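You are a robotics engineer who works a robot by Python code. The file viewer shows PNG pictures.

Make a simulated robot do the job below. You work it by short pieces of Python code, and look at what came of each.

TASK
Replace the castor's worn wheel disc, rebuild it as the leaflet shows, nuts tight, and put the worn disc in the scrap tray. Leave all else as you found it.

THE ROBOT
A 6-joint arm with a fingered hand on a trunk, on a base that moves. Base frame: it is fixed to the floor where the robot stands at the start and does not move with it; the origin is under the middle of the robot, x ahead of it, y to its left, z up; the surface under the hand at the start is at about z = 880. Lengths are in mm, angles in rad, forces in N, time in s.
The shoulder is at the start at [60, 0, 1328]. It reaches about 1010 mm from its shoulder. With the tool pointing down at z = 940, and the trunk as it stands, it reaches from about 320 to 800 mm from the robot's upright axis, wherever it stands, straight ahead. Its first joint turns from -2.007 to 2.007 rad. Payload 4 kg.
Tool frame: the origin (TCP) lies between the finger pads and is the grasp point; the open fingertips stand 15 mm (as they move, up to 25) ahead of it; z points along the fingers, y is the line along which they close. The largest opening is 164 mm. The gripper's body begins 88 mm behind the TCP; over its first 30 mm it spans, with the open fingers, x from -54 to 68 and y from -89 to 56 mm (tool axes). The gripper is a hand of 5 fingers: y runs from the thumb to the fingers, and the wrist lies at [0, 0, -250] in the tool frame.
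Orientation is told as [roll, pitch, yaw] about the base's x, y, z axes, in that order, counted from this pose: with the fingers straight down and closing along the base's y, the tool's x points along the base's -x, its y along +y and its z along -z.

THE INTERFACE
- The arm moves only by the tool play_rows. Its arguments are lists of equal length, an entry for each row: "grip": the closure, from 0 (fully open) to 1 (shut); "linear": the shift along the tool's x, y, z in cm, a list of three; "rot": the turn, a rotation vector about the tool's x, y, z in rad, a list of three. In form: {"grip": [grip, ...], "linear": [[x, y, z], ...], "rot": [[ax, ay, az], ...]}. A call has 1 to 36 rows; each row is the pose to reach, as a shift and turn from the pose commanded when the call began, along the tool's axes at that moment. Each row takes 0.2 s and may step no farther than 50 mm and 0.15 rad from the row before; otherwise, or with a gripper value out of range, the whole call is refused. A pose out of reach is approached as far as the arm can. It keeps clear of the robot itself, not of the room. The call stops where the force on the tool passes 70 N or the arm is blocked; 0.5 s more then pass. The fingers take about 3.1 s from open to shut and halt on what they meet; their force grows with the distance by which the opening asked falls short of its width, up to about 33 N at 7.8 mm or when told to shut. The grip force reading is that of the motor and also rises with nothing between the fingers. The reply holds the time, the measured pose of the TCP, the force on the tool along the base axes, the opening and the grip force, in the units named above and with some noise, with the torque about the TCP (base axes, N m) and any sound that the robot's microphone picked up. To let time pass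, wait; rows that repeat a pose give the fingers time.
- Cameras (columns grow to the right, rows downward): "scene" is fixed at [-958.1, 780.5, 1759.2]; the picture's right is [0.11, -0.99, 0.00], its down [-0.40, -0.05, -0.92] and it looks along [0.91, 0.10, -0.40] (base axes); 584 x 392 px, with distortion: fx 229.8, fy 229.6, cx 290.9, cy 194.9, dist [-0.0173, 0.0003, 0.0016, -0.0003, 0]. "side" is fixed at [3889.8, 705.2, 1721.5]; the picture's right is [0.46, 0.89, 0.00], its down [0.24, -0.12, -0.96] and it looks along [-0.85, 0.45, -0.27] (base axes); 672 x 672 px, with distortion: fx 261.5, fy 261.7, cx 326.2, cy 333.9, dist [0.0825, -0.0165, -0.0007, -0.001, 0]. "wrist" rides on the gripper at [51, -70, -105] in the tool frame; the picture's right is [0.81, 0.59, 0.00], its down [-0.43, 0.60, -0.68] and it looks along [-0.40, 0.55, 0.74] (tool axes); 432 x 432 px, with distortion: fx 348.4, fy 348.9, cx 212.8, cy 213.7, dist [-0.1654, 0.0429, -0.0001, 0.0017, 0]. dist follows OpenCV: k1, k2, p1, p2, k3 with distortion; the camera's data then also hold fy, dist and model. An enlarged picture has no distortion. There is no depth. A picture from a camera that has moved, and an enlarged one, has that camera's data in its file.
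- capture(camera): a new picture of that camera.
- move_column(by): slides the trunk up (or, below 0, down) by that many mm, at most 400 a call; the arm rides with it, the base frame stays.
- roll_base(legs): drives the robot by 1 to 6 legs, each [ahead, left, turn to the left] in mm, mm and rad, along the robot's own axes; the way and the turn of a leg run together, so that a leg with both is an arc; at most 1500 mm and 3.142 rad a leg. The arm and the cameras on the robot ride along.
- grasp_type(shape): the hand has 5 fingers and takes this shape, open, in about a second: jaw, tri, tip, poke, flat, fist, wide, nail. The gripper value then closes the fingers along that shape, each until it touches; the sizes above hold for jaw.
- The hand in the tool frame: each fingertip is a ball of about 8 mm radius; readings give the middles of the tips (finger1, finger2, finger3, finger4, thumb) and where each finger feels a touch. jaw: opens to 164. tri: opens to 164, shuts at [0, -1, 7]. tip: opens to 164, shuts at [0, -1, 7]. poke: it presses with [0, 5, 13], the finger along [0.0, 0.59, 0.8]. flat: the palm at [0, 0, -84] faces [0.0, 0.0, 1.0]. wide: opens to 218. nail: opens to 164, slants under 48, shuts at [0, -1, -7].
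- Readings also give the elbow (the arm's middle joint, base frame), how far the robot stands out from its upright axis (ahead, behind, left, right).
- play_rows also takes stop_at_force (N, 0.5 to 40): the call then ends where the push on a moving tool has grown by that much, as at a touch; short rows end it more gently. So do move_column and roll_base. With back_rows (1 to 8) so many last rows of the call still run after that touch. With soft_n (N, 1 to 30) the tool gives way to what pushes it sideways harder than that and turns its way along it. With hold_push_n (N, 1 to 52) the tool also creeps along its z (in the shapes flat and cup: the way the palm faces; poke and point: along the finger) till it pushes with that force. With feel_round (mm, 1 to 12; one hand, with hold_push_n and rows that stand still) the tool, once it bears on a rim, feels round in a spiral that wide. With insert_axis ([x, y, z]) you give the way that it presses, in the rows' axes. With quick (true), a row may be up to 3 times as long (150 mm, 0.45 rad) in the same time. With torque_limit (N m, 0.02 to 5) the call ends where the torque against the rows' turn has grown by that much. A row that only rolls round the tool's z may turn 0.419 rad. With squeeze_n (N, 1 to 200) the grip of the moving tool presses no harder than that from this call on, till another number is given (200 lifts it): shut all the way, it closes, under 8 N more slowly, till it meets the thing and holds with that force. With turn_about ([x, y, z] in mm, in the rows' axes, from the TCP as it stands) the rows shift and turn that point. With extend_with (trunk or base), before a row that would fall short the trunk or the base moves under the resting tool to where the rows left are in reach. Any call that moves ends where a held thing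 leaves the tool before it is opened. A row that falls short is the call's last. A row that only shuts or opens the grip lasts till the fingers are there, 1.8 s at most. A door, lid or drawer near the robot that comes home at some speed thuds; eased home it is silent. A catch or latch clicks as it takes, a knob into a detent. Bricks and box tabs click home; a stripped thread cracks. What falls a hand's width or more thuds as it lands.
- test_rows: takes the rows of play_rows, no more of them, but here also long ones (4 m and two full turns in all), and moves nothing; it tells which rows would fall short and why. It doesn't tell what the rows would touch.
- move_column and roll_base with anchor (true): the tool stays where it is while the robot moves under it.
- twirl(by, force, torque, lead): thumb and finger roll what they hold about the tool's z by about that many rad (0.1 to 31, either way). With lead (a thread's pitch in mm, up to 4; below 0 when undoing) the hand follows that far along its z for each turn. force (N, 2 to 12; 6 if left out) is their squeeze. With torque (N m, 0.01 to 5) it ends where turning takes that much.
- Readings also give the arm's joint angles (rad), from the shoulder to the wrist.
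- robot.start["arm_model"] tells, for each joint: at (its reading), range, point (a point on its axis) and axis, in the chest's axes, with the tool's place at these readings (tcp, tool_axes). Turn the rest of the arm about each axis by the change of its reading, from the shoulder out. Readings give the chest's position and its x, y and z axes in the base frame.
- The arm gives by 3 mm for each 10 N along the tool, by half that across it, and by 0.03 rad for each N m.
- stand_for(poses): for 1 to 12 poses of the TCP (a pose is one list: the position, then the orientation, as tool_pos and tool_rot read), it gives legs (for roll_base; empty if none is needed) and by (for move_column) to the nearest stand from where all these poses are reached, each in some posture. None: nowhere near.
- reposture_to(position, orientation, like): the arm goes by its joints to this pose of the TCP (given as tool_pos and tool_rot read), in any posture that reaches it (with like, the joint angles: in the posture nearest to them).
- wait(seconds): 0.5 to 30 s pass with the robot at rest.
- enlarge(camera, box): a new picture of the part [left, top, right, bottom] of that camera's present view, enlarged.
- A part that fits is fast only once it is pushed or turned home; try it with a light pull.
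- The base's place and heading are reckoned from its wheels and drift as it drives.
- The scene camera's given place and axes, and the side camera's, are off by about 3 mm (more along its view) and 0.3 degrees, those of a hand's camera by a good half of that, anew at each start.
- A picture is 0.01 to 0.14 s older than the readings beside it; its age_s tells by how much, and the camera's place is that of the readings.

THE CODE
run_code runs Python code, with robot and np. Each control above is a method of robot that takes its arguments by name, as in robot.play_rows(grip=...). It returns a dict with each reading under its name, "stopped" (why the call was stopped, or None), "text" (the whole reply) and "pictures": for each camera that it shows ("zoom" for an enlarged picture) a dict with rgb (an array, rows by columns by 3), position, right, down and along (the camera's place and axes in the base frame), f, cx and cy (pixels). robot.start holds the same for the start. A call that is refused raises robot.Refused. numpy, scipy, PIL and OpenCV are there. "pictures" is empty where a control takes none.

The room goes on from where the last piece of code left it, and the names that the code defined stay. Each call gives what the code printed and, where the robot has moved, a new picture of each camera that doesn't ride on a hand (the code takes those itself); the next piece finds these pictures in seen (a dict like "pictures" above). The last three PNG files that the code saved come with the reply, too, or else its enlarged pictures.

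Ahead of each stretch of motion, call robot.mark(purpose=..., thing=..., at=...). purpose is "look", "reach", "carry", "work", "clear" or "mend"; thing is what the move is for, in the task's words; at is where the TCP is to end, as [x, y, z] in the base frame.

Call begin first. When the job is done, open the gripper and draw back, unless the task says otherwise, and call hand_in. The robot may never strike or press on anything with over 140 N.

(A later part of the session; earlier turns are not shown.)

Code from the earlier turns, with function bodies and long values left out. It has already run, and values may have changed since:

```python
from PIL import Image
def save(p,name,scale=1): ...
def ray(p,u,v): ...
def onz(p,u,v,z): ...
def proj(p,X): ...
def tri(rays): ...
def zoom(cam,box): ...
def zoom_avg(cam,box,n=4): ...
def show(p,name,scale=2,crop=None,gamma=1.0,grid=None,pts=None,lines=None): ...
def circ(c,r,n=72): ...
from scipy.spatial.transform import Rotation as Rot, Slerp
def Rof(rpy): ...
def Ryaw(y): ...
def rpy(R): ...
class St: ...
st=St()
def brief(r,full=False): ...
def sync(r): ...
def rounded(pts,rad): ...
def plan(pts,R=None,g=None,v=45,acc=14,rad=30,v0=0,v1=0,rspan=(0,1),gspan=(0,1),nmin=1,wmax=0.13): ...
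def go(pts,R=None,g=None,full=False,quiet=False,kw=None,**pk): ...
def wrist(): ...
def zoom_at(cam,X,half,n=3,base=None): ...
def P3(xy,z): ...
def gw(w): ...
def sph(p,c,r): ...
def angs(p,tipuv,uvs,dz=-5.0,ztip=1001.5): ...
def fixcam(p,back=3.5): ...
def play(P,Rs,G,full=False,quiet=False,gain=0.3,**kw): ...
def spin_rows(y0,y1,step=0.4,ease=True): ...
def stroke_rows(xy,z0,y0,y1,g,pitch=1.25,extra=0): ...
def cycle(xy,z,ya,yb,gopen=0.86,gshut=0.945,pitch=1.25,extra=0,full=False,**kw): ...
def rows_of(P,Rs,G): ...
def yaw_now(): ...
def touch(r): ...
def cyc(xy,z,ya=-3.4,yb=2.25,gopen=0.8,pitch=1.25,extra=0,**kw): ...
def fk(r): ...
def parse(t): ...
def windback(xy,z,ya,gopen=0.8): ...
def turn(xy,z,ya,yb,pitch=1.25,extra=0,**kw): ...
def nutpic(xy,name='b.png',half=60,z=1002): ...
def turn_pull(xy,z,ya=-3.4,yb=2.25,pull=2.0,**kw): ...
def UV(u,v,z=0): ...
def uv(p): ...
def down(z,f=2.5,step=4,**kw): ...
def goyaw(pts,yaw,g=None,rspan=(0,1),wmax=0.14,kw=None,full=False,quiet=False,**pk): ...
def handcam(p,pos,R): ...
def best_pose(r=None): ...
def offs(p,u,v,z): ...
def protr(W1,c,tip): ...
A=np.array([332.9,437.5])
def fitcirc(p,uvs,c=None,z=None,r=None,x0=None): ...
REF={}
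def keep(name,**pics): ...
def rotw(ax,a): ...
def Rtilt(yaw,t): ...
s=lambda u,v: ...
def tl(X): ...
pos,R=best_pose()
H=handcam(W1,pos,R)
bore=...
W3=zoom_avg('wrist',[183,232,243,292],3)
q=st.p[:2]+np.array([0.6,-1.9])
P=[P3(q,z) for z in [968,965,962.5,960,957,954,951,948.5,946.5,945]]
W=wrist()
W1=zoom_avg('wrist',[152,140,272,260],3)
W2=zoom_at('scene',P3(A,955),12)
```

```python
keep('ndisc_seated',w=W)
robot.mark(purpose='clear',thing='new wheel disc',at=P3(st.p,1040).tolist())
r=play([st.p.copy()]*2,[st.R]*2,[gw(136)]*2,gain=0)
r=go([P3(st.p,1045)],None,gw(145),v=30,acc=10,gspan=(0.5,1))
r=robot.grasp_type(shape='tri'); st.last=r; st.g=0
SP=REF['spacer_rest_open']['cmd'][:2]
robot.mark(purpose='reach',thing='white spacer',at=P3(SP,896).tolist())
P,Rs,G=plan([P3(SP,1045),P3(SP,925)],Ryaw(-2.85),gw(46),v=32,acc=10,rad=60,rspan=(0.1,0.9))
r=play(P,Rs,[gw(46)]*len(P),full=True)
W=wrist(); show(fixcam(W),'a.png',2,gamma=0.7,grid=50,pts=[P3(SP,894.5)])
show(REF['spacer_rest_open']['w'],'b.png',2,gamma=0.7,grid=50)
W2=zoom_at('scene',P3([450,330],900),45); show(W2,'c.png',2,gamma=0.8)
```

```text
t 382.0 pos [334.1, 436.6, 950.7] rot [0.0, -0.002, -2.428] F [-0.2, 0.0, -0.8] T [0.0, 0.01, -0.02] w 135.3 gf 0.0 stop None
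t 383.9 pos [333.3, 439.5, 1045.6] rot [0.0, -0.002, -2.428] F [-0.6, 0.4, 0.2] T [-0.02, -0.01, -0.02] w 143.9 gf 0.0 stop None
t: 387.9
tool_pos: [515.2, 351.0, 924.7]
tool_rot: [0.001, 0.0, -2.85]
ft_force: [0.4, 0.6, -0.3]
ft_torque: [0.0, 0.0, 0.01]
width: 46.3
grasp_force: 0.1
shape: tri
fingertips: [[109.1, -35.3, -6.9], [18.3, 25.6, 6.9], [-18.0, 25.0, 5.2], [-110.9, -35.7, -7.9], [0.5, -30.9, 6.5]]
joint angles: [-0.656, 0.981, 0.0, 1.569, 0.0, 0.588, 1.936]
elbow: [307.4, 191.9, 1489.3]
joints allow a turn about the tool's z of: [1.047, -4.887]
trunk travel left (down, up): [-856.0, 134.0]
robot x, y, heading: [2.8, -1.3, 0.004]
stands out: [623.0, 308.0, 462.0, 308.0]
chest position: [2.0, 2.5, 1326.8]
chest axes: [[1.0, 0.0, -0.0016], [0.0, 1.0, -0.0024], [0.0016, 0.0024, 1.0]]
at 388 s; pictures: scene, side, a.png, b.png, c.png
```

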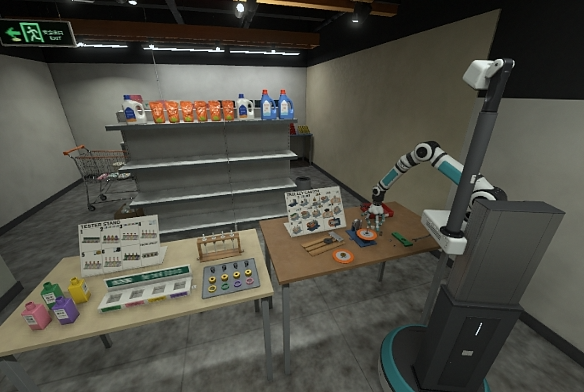

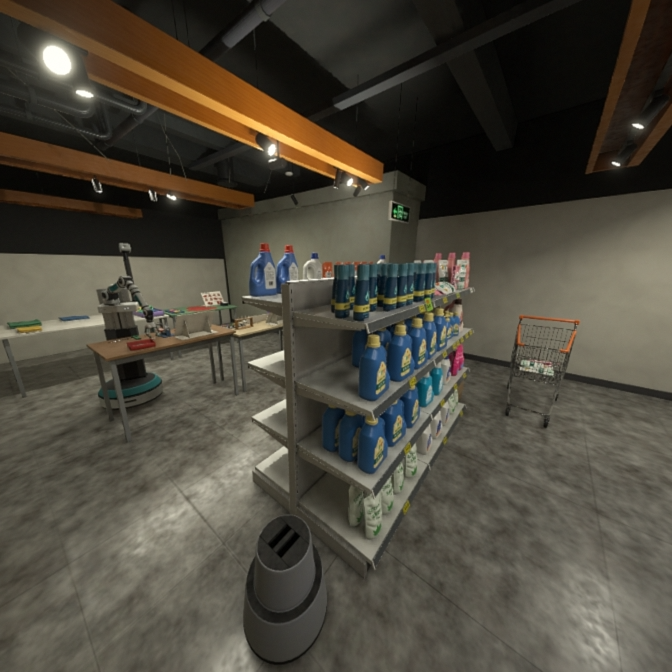

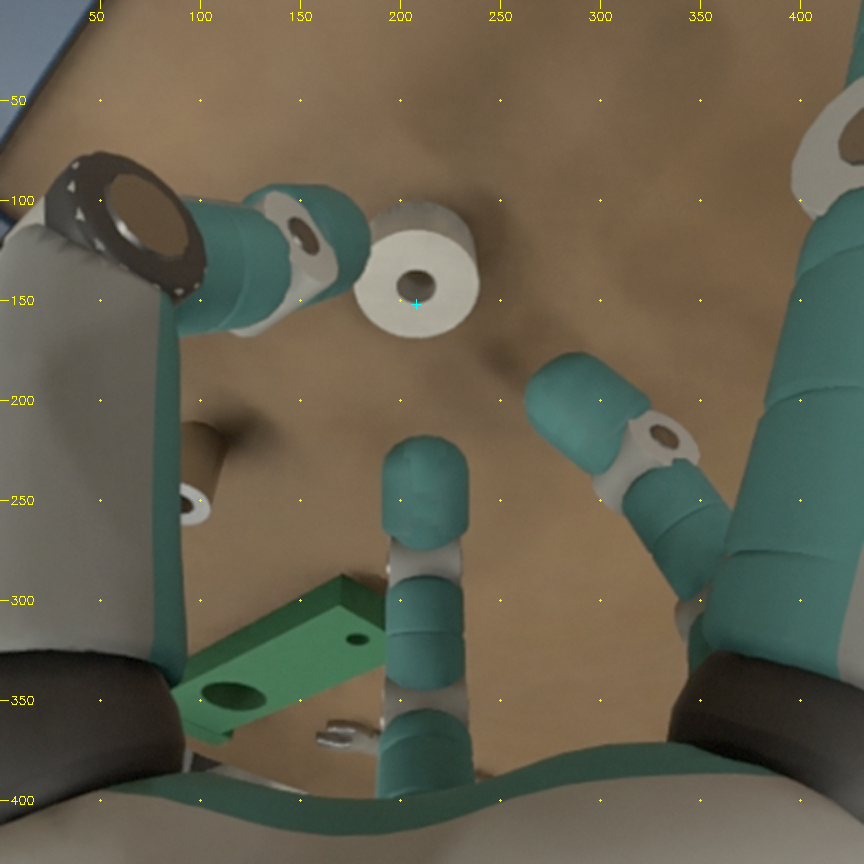

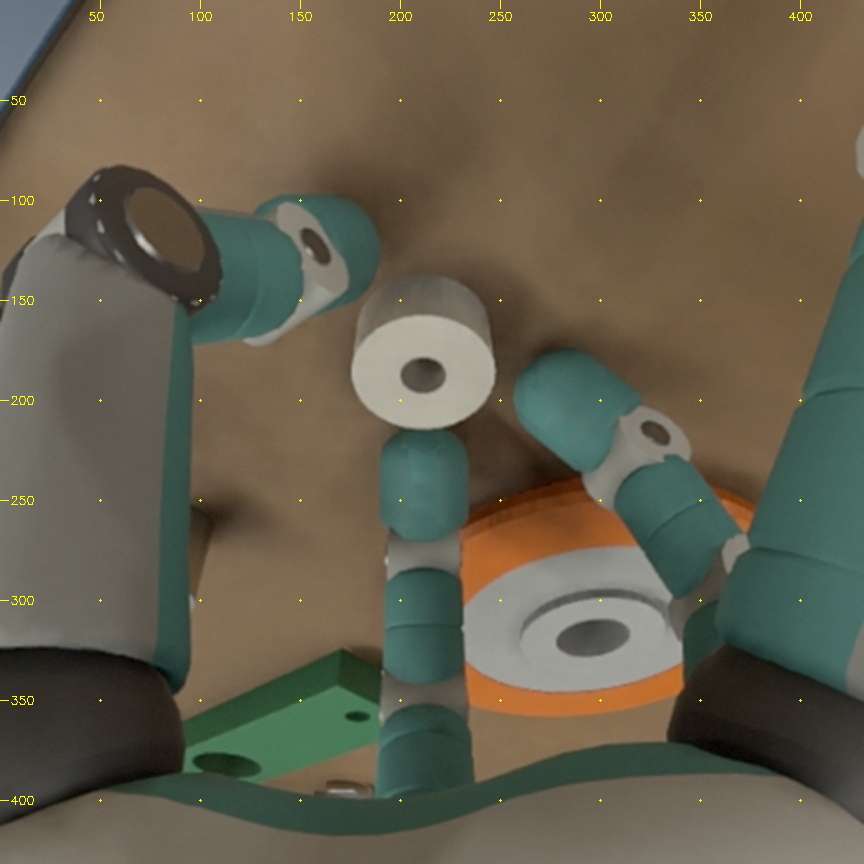

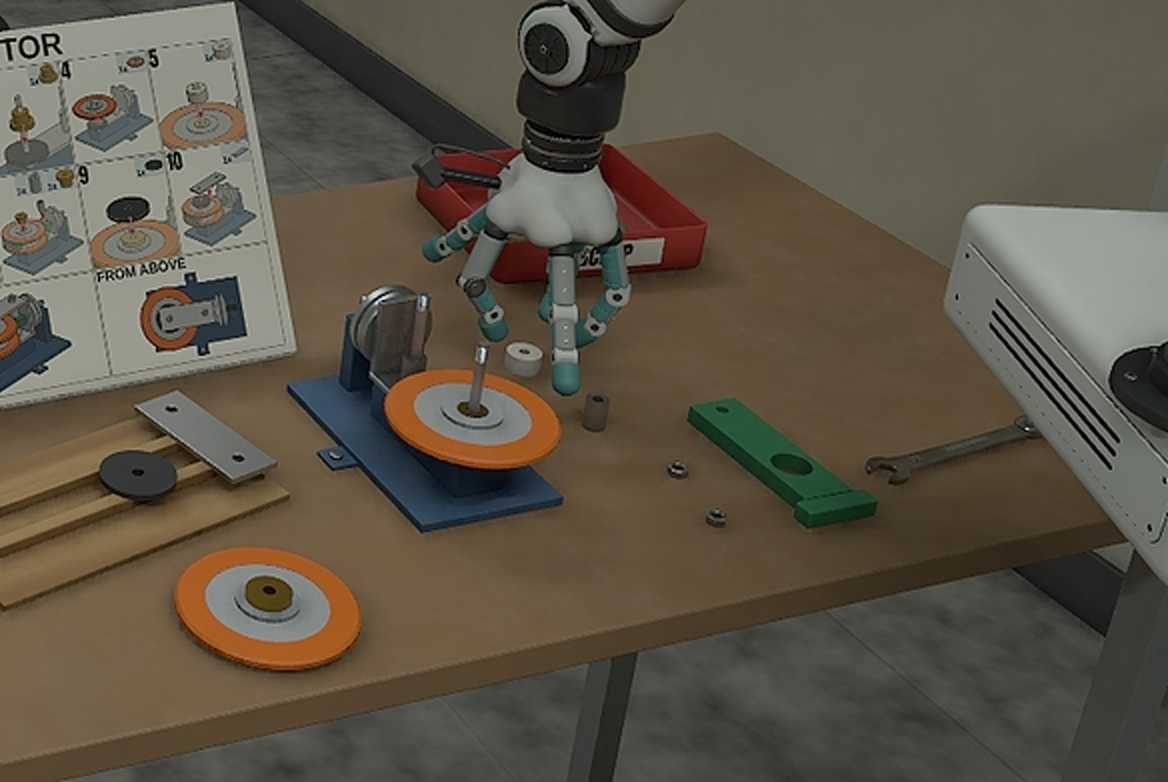

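```python
o=offs(W,207.8,143,894.5); print(o)
q=st.p[:2]+0.7*o
r=go([P3(q,915),P3(q,897.0)],None,gw(42),v=12,acc=5,rad=8)
r=play([st.p.copy()]*2,[st.R]*2,[1.0]*2,squeeze_n=12,full=True)
W=wrist(); show(fixcam(W),'a.png',2,gamma=0.7,grid=50)
show(REF['spacer_up']['w'],'b.png',2,gamma=0.7,grid=50); print(REF['spacer_up']['cmd'],REF['spacer_up']['read']['tool_pos'],REF['spacer_up'].keys())
```

```text
[-0.59  5.15]
t 389.3 pos [516.6, 356.4, 897.4] rot [0.001, 0.0, -2.85] F [-0.4, -0.2, -0.1] T [0.0, 0.0, -0.01] w 43.4 gf 0.1 stop None
t: 391.2
tool_pos: [516.6, 356.3, 897.4]
tool_rot: [0.001, 0.0, -2.85]
ft_force: [0.1, 0.2, 0.0]
mean force: [0.12, -0.12, 0.33]
ft_torque: [0.02, 0.02, 0.01]
width: 22.8
grasp_force: 11.9
shape: tri
fingertips: [[101.0, -32.2, 0.6], [10.4, 14.8, 6.5], [-10.8, 14.6, 6.3], [-101.6, -32.9, -0.3], [-0.5, -18.1, 5.2]]
touch: [-, [7.8, 11.2, 6.2], [-6.7, 11.2, 6.1], -, [-0.1, -12.5, 6.3]]
joint angles: [-0.663, 1.049, 0.0, 1.527, 0.0, 0.562, 1.943]
elbow: [316.3, 201.2, 1471.0]
joints allow a turn about the tool's z of: [1.047, -4.887]
trunk travel left (down, up): [-856.0, 134.0]
robot x, y, heading: [2.8, -1.3, 0.004]
stands out: [615.0, 308.0, 466.0, 308.0]
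chest position: [2.0, 2.6, 1326.8]
chest axes: [[1.0, 0.0, -0.0016], [0.0, 1.0, -0.0024], [0.0016, 0.0024, 1.0]]
[ 332.852  437.41  1032.5  ] [332.3, 439.2, 1032.8] dict_keys(['cmd', 'R', 'read', 'pos', 'c', 'w'])
at 391 s; pictures: scene, side, a.png, b.png
```

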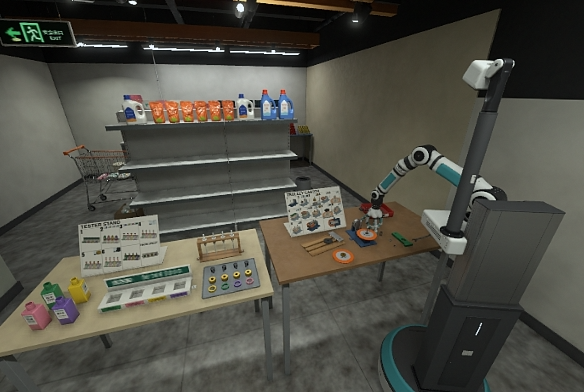

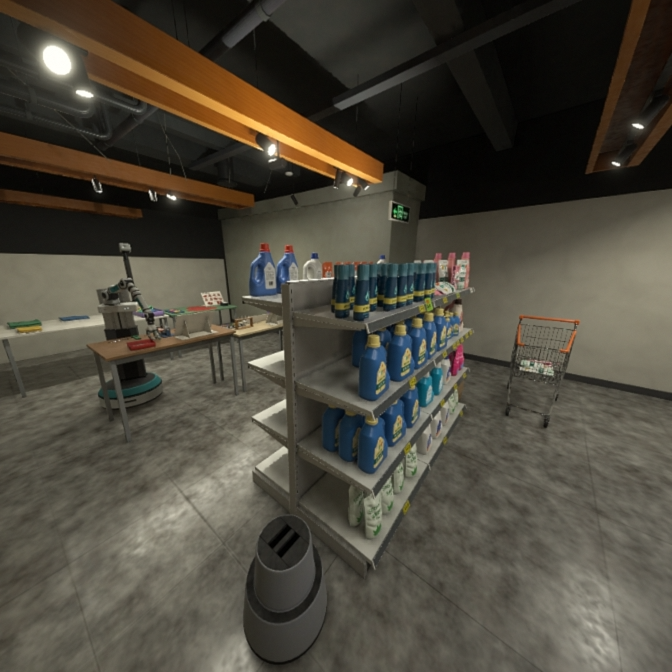

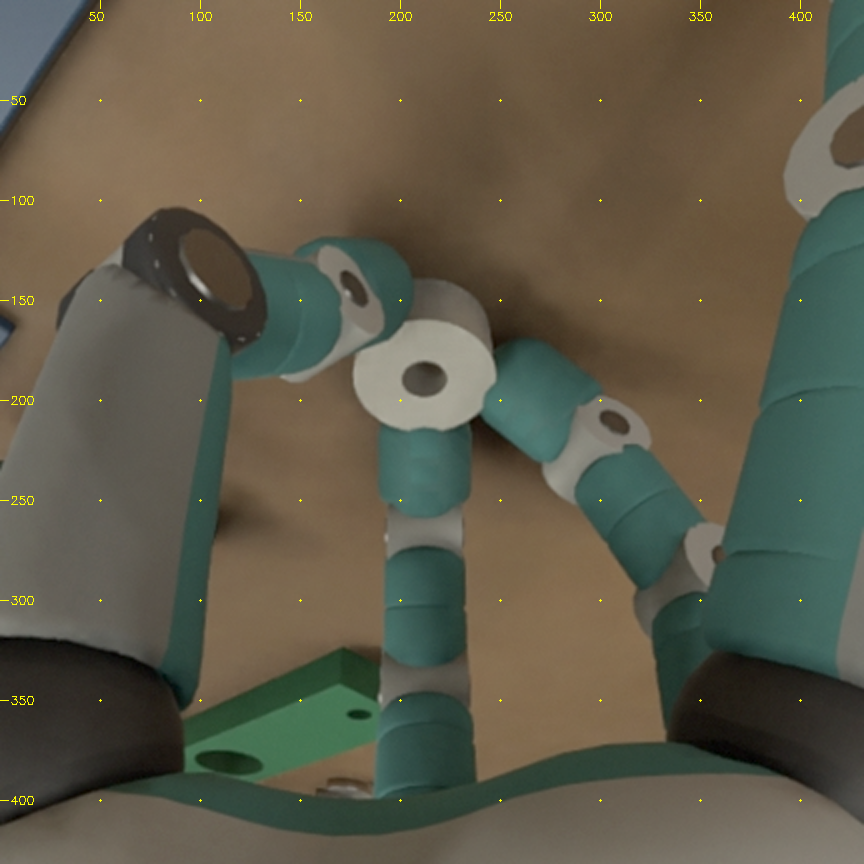

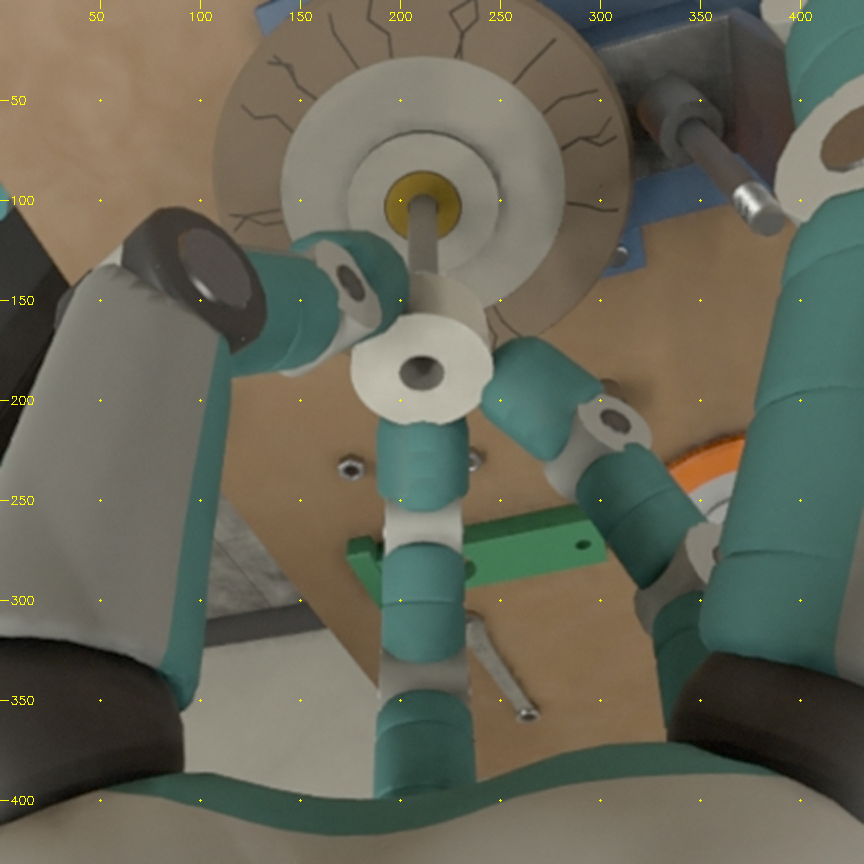

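```python
robot.mark(purpose='carry',thing='white spacer',at=[332.5,437,966])
AC=np.array([332.0,436.3])
r=go([P3(st.p,1052),P3(AC,1052),P3(AC,1027)],Ryaw(-2.428),1.0,rad=35,v=40,acc=12,rspan=(0.3,0.9))
def pair(xy,z,hw=45,hs=6,g=0.7):
    W=wrist(); W1=zoom_at('wrist',P3(xy,z),hw,base=W); show(fixcam(W1),'a.png',2,gamma=g,grid=50)
    S1=zoom_at('scene',P3(xy,z),hs); show(S1,'b.png',2,gamma=g,grid=50)
    S2=zoom_at('side',P3(xy,z),hs); show(S2,'c.png',1,gamma=g,grid=50)
    return W,W1,S1,S2
W,W1,S1,S2=pair(A,1005,55,8)
```

```text
t 394.2 pos [330.6, 436.6, 1027.0] rot [-0.001, -0.003, -2.429] F [-0.8, 0.4, -0.1] T [-0.01, -0.02, 0.0] w 23.3 gf 12.2 stop None
at 394 s; pictures: scene, side, a.png, b.png, c.png
```

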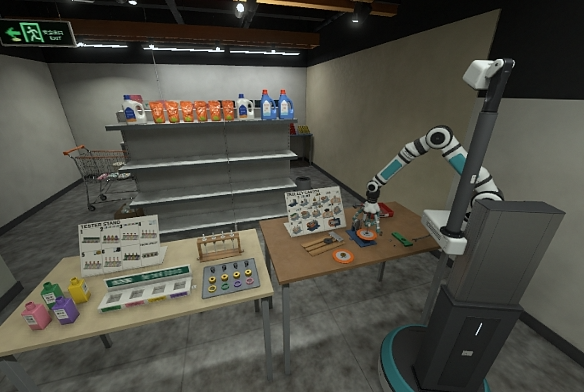

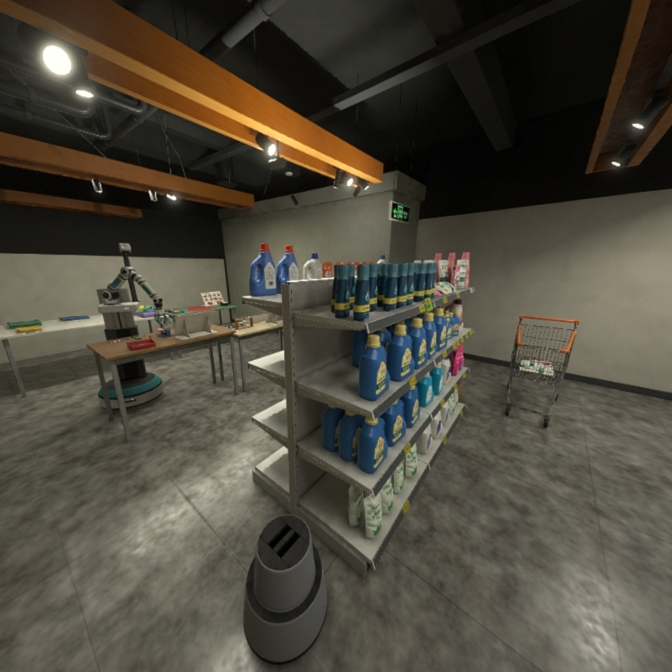

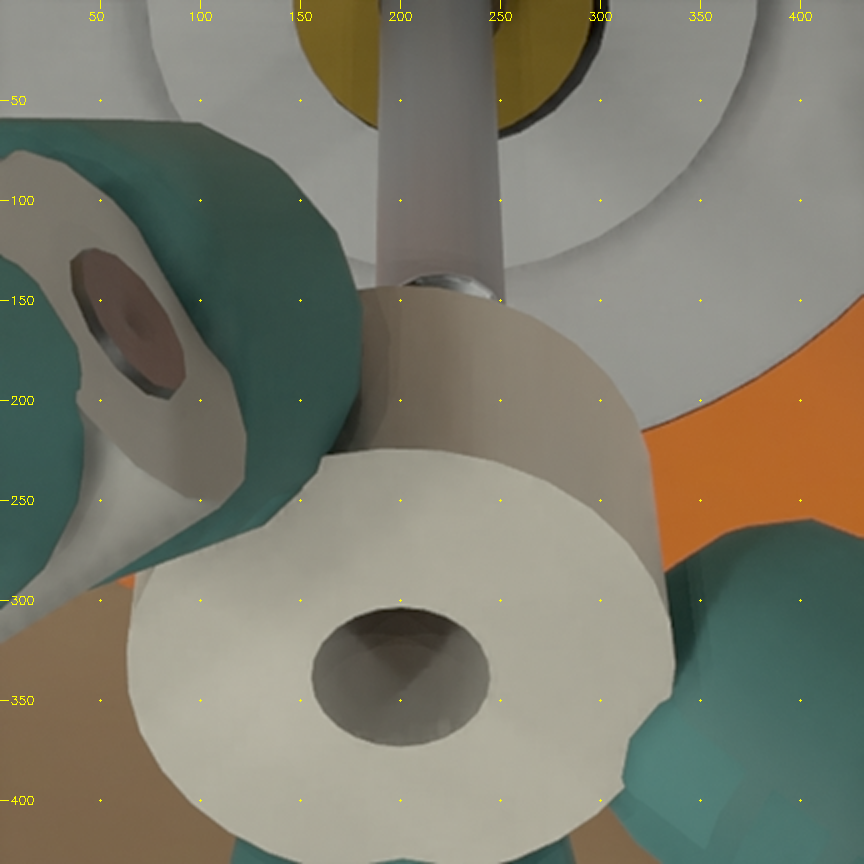

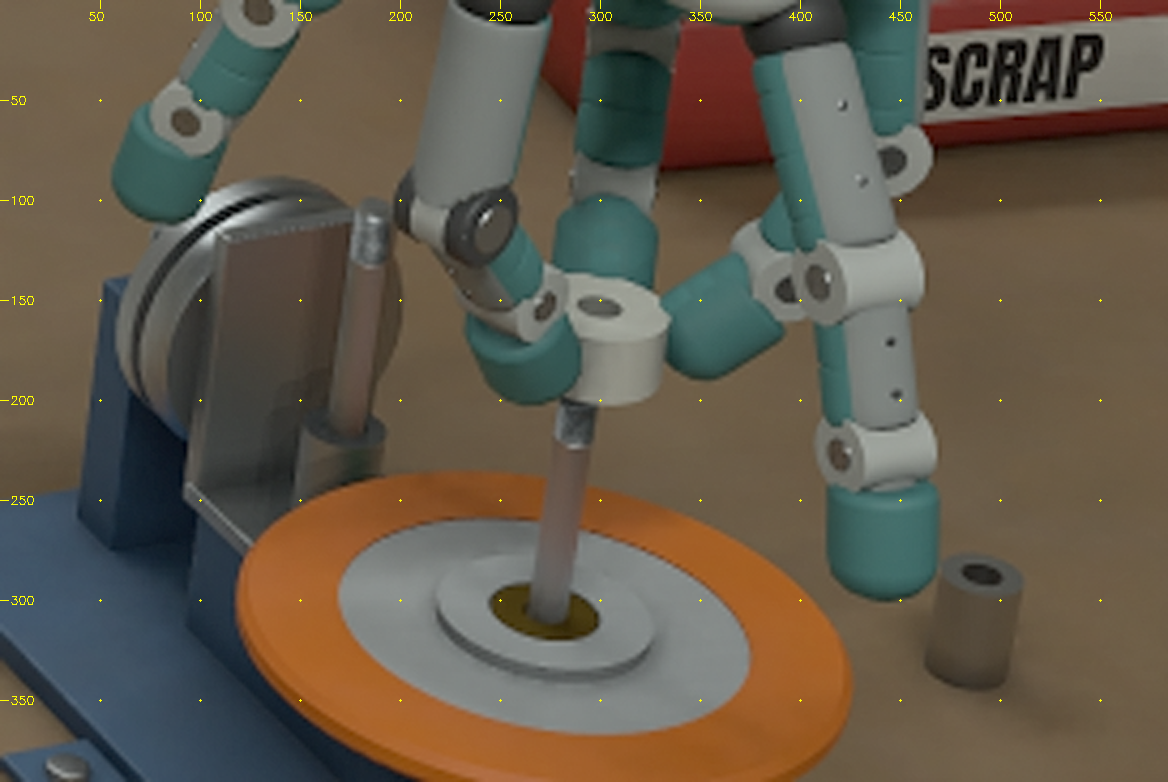

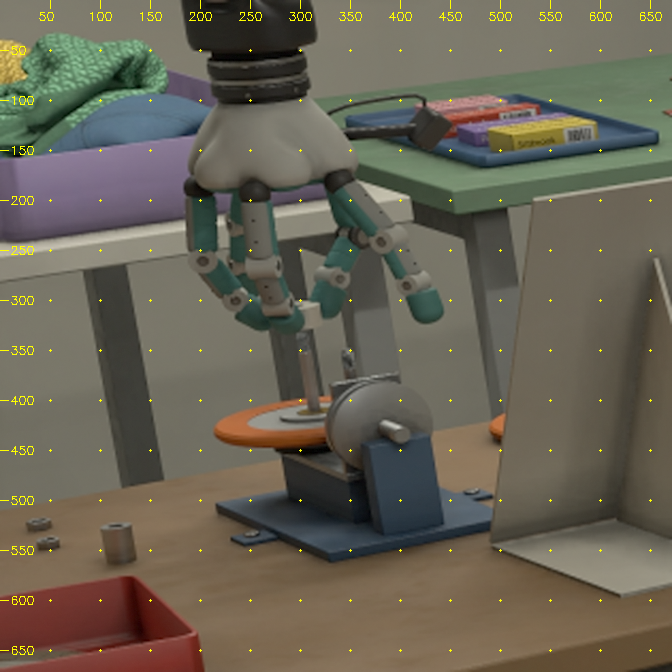

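```python
def xy2(obs):
    # vertical line from azimuths: obs = [(pic,u,v),...]
    M=[];b=[]
    for p,u,v in obs:
        o,d=ray(p,u,v); n=np.array([-d[1],d[0]]); n/=np.linalg.norm(n); M.append(n); b.append(n@o[:2])
    return np.linalg.lstsq(np.array(M),np.array(b),rcond=None)[0]
Wf=fixcam(W1)
stud=xy2([(Wf,220.2,140),(S1,287.5,212)]); stud0=xy2([(Wf,217.8,0),(S1,275.7,300)])
held=xy2([(Wf,200.3,338),(S1,299.7,153.3)])
print(stud,stud0,held,stud-held)
print('bore r',fitcirc(Wf,[(155.5,338),(245,338),(200,303.5),(200,373)],z=st.p[2]-2))
```

```text
[333.25538458 439.31251043] [333.18532643 438.54623091] [331.05195275 438.6786581 ] [2.20343183 0.63385233]
bore r (array([331.21, 436.53]), 1025.0, 4.72, 0.01)
at 394 s; pictures: none, as the robot has not moved
```

```python
q=st.p[:2]+np.array([1.7,0.3])
P=[P3(q,z) for z in [1026.5,1025,1023,1021,1018,1014,1008,1000,992,984,977,972,968,965.5,963.5,962]]
r=play(P,[st.R]*len(P),[1.0]*len(P),stop_at_force=3.5,full=True)
W,W1,S1,S2=pair(A,min(1005,st.p[2]-10),55,8)
```

```text
t: 396.5
tool_pos: [333.5, 435.6, 1008.1]
tool_rot: [-0.003, -0.003, -2.429]
ft_force: [-0.5, 0.0, 0.1]
ft_torque: [-0.01, -0.01, 0.01]
width: 23.4
grasp_force: 11.9
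shape: tri
fingertips: [[88.6, -29.0, 4.7], [11.4, 16.7, 5.8], [-10.8, 14.6, 6.3], [-88.7, -29.7, 5.3], [-0.5, -18.1, 5.2]]
touch: [-, [7.7, 11.8, 5.6], [-6.8, 10.8, 6.1], -, [-0.1, -12.3, 5.8]]
joint angles: [-1.011, 0.691, 0.0, 1.859, 0.005, 0.59, 1.864]
elbow: [196.4, 215.7, 1576.6]
joints allow a turn about the tool's z of: [1.047, -4.887]
trunk travel left (down, up): [-856.0, 134.0]
robot x, y, heading: [2.8, -1.3, 0.004]
stands out: [396.0, 308.0, 554.0, 308.0]
chest position: [1.9, 3.9, 1328.3]
chest axes: [[1.0, 0.0, -0.0008], [0.0, 1.0, -0.0027], [0.0008, 0.0027, 1.0]]
stopped in row 8: the force on the tool changed by as much as was asked; the commanded pose now lies on the row's line, as far along as the tool got
at 396 s; pictures: scene, side, a.png, b.png, c.png
```

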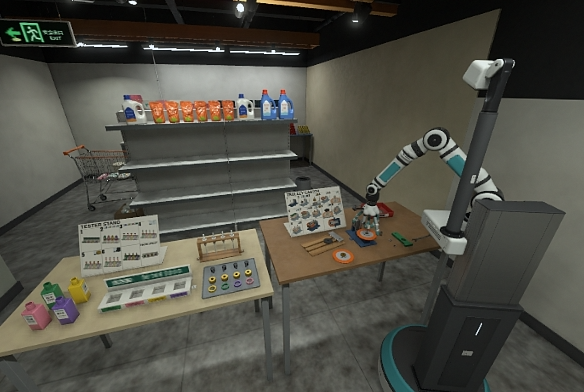

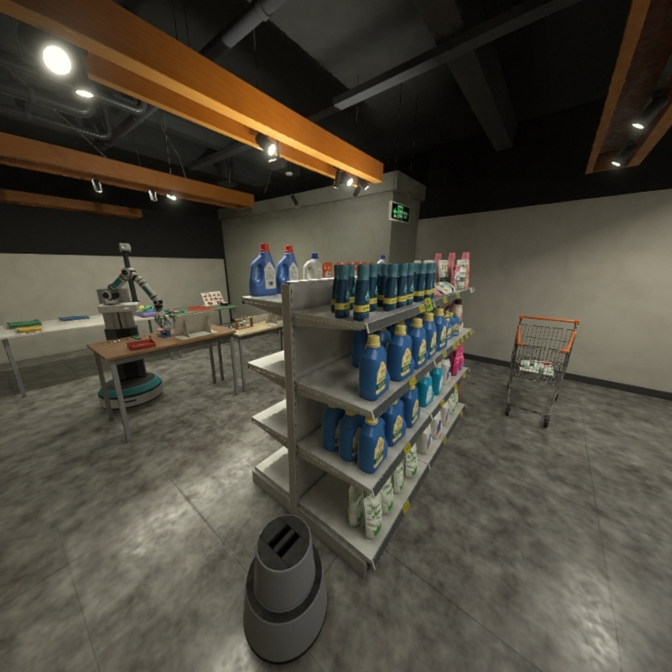

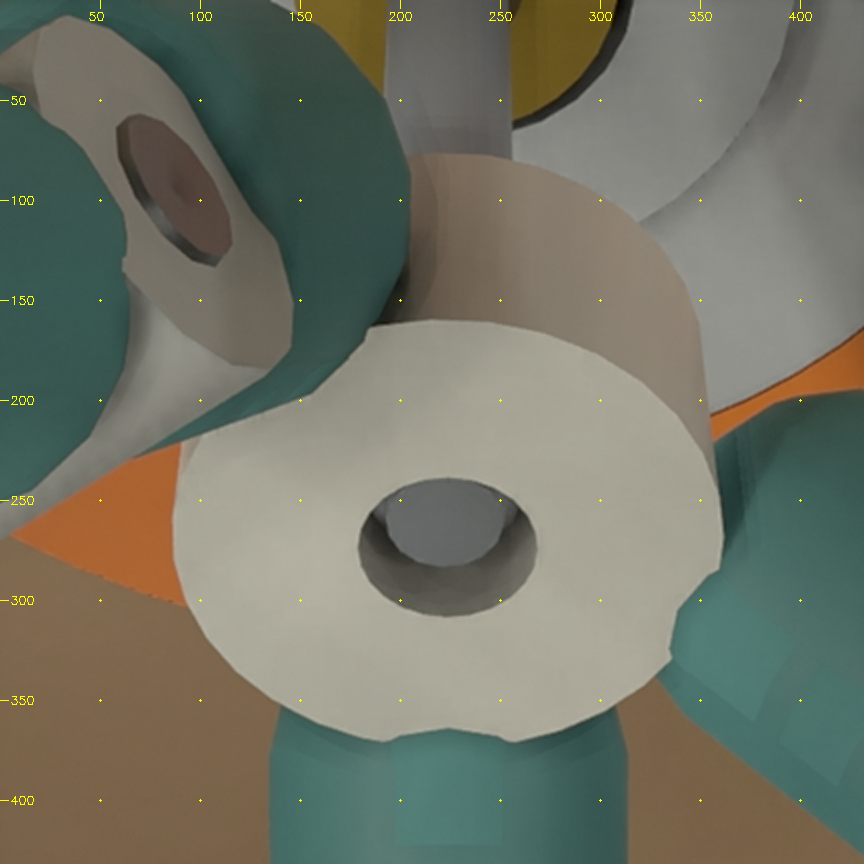

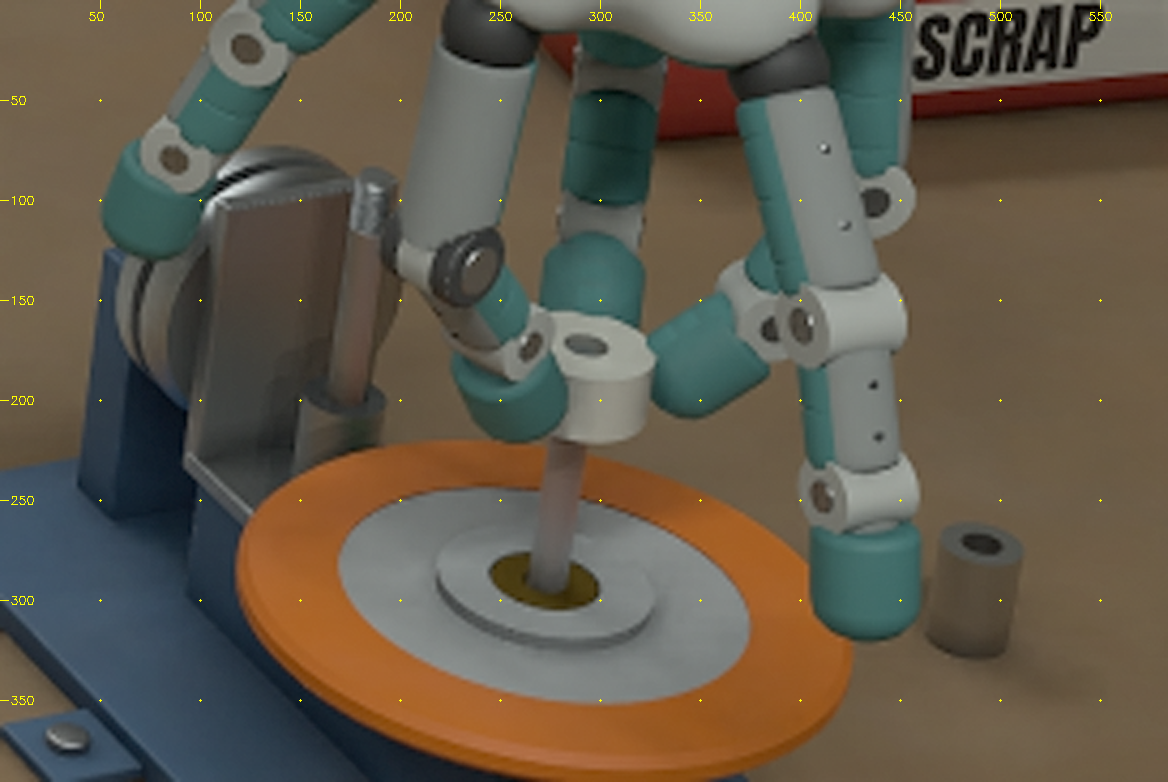

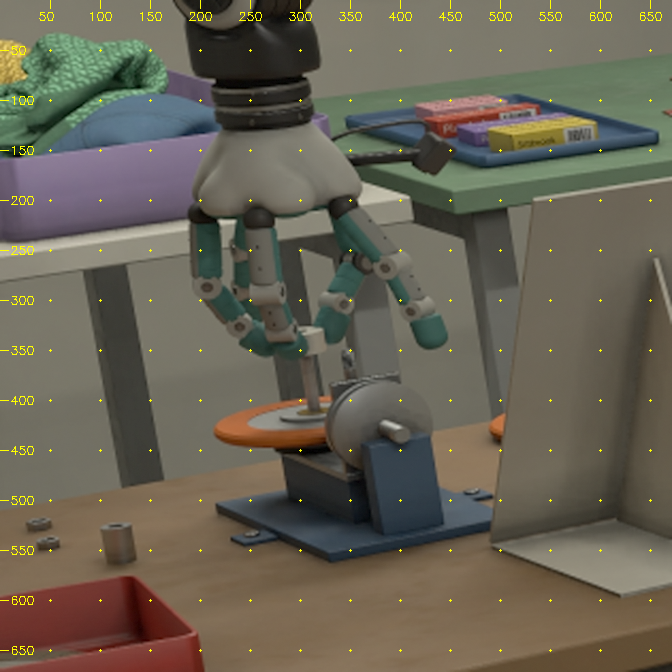

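```python
q=st.p[:2]+np.array([-0.3,0.0])
P=[P3(q,z) for z in [1004,999,994,989,984,979,974,970,967,964.5,962.5]]
r=play(P,[st.R]*len(P),[1.0]*len(P),stop_at_force=6,full=True)
W,W1,S1,S2=pair(A,min(1005,st.p[2]-5),55,8)
```

```text
t: 398.9
tool_pos: [332.4, 437.6, 966.2]
tool_rot: [-0.003, -0.002, -2.429]
ft_force: [-1.0, 1.4, 5.2]
ft_torque: [0.04, 0.0, 0.0]
width: 23.6
grasp_force: 12.2
shape: tri
fingertips: [[88.6, -29.0, 4.7], [11.3, 15.6, 5.6], [-10.0, 15.6, 6.9], [-88.7, -29.7, 5.3], [-0.5, -18.1, 5.2]]
touch: [-, [6.6, 10.8, 6.2], [-6.7, 10.7, 6.3], -, [0.4, -13.0, 5.8]]
joint angles: [-1.009, 0.791, 0.0, 1.831, 0.005, 0.518, 1.862]
elbow: [207.8, 235.1, 1550.1]
joints allow a turn about the tool's z of: [1.047, -4.887]
trunk travel left (down, up): [-856.0, 134.0]
robot x, y, heading: [2.8, -1.3, 0.004]
stands out: [397.0, 308.0, 554.0, 308.0]
chest position: [1.2, 2.8, 1327.5]
chest axes: [[1.0, 0.0001, -0.0004], [-0.0001, 1.0, -0.0025], [0.0004, 0.0025, 1.0]]
at 399 s; pictures: scene, side, a.png, b.png, c.png
```

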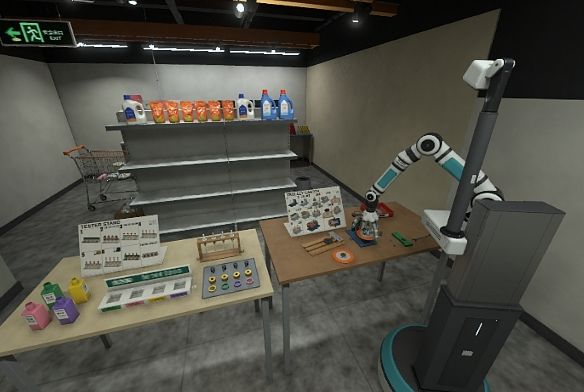

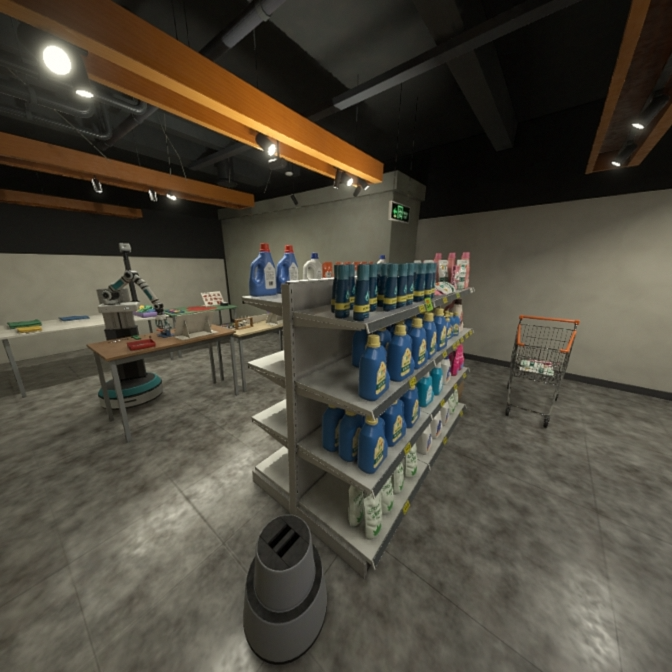

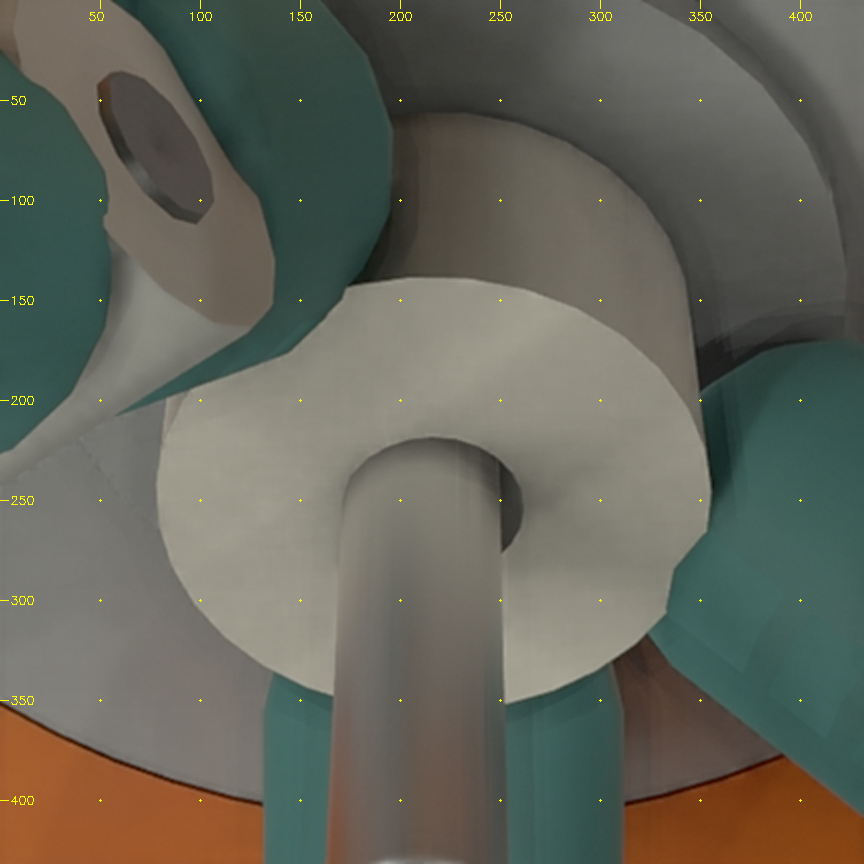

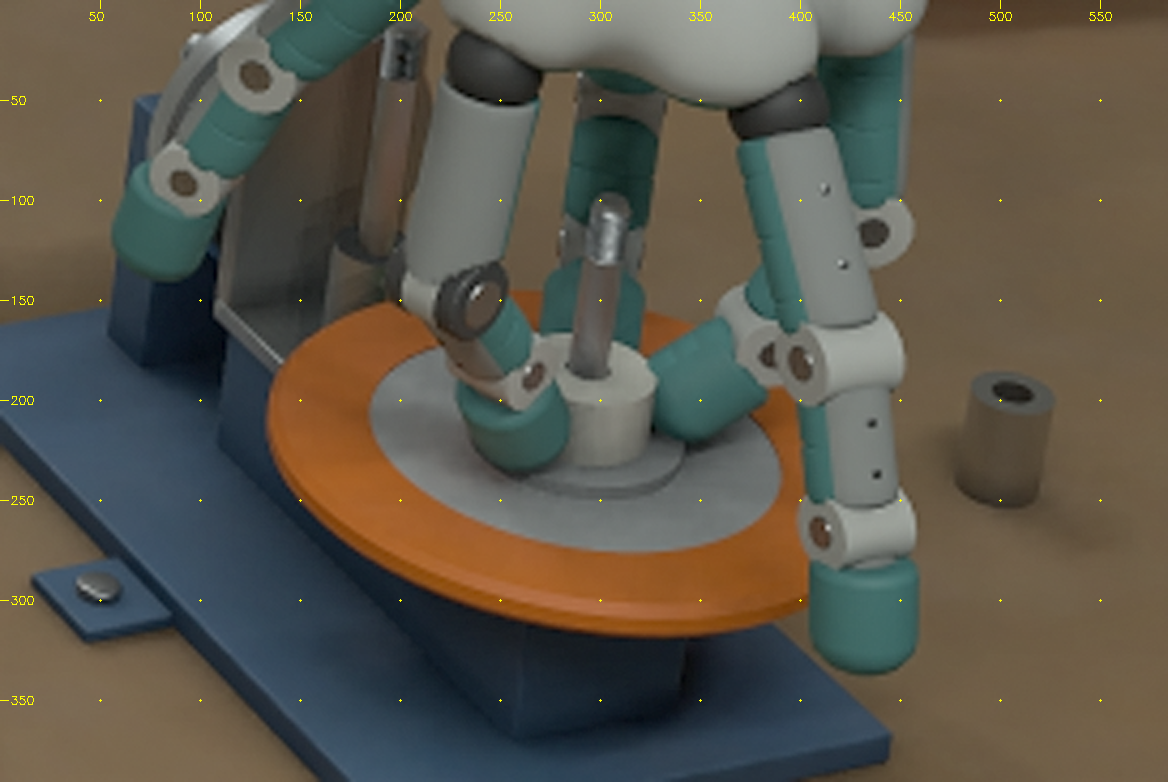

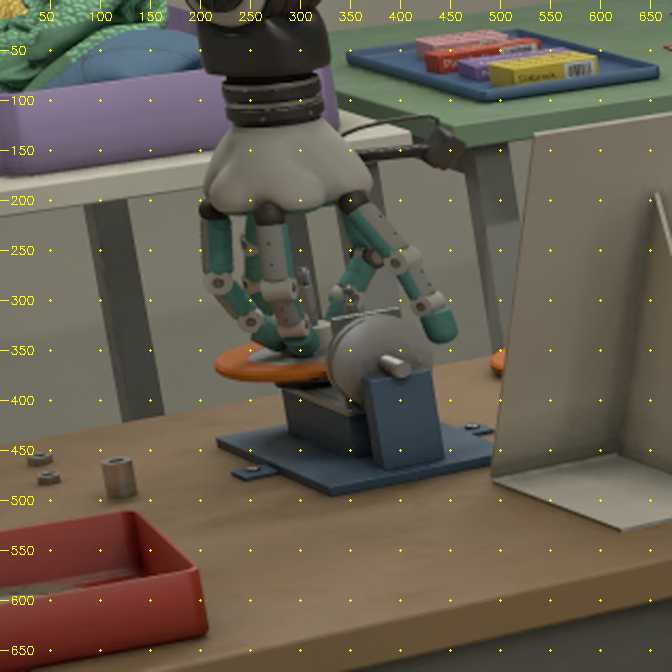

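```python
robot.mark(purpose='clear',thing='white spacer',at=P3(st.p,1040).tolist())
q=st.p+np.array([0,0,1.8])
r=play([q]*2,[st.R]*2,[gw(44)]*2,gain=0)
LV=REF['lever_rest_open']['cmd'][:2]; RL=REF['lever_rest_open']['R']
print(LV,Rot.from_matrix(RL@Ryaw(0).T).as_rotvec())
robot.mark(purpose='reach',thing='green lever',at=P3(LV,896).tolist())
P,Rs,G=plan([P3(st.p,1052),P3(LV,1040),P3(LV,925)],Ryaw(-2.71),gw(62),v=40,acc=11,rad=32,rspan=(0.35,0.9),gspan=(0.3,0.5))
r=play(P,Rs,G,full=True)
W=wrist(); show(fixcam(W),'a.png',2,gamma=0.7,grid=50)
ims=[np.asarray(REF[k]['w']['rgb']) for k in ['lever_seated','lever_mid','lever_up']]
Image.fromarray(np.hstack(ims)).save('b.png')
for k in ['lever_seated','lever_mid','lever_up','lever_rest']: print(k,REF[k]['cmd'].round(1),REF[k]['read']['tool_pos'],REF[k]['read']['tool_rot'],list(REF[k].keys()))
show(REF['lever_up']['c'],'c.png',2,gamma=0.7) if 'c' in REF['lever_up'] else None
```

```text
t 399.8 pos [333.7, 435.1, 965.2] rot [-0.003, -0.003, -2.429] F [0.1, 0.1, 0.6] T [0.0, 0.0, 0.06] w 27.8 gf 0.0 stop None
[367.89954898 182.6880452 ] [ 0.06136337  0.01143296 -2.70939205]
t: 403.4
tool_pos: [367.0, 183.7, 926.9]
tool_rot: [0.0, -0.001, -2.707]
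ft_force: [-0.1, -0.6, 0.4]
ft_torque: [0.0, 0.04, 0.02]
width: 63.2
grasp_force: 0.1
shape: tri
fingertips: [[113.1, -36.8, -10.7], [23.0, 32.1, 5.8], [-23.8, 32.4, 6.2], [-112.6, -37.1, -10.9], [-0.3, -39.0, 5.3]]
joint angles: [-0.536, 0.705, 0.0, 2.288, 0.002, 0.147, 1.67]
elbow: [284.5, 135.5, 1569.6]
joints allow a turn about the tool's z of: [1.396, -4.712]
trunk travel left (down, up): [-856.0, 134.0]
robot x, y, heading: [2.8, -1.3, 0.004]
stands out: [468.0, 308.0, 308.0, 308.0]
chest position: [0.6, 2.0, 1327.4]
chest axes: [[1.0, 0.0, -0.0012], [0.0, 1.0, -0.0018], [0.0012, 0.0018, 1.0]]
lever_seated [330.7 433.1 965.5] [330.9, 434.8, 964.2] [0.0, -0.003, -2.669] ['cmd', 'R', 'read', 'pos', 'c', 'w']
lever_mid [330.7 433.1 986.5] [331.0, 434.5, 986.1] [-0.002, -0.003, -2.671] ['cmd', 'R', 'read', 'pos', 'c', 'w']
lever_up [ 330.7  433.1 1012.5] [331.6, 432.8, 1012.4] [0.0, 0.001, -2.672] ['cmd', 'R', 'read', 'pos', 'c', 'w', 's', 'd']
lever_rest [367.9 182.7 895.7] [367.0, 182.5, 895.7] [-0.002, 0.049, -2.71] ['cmd', 'R', 'read', 'pos', 'w']
at 403 s; pictures: scene, side, a.png, b.png, c.png
```

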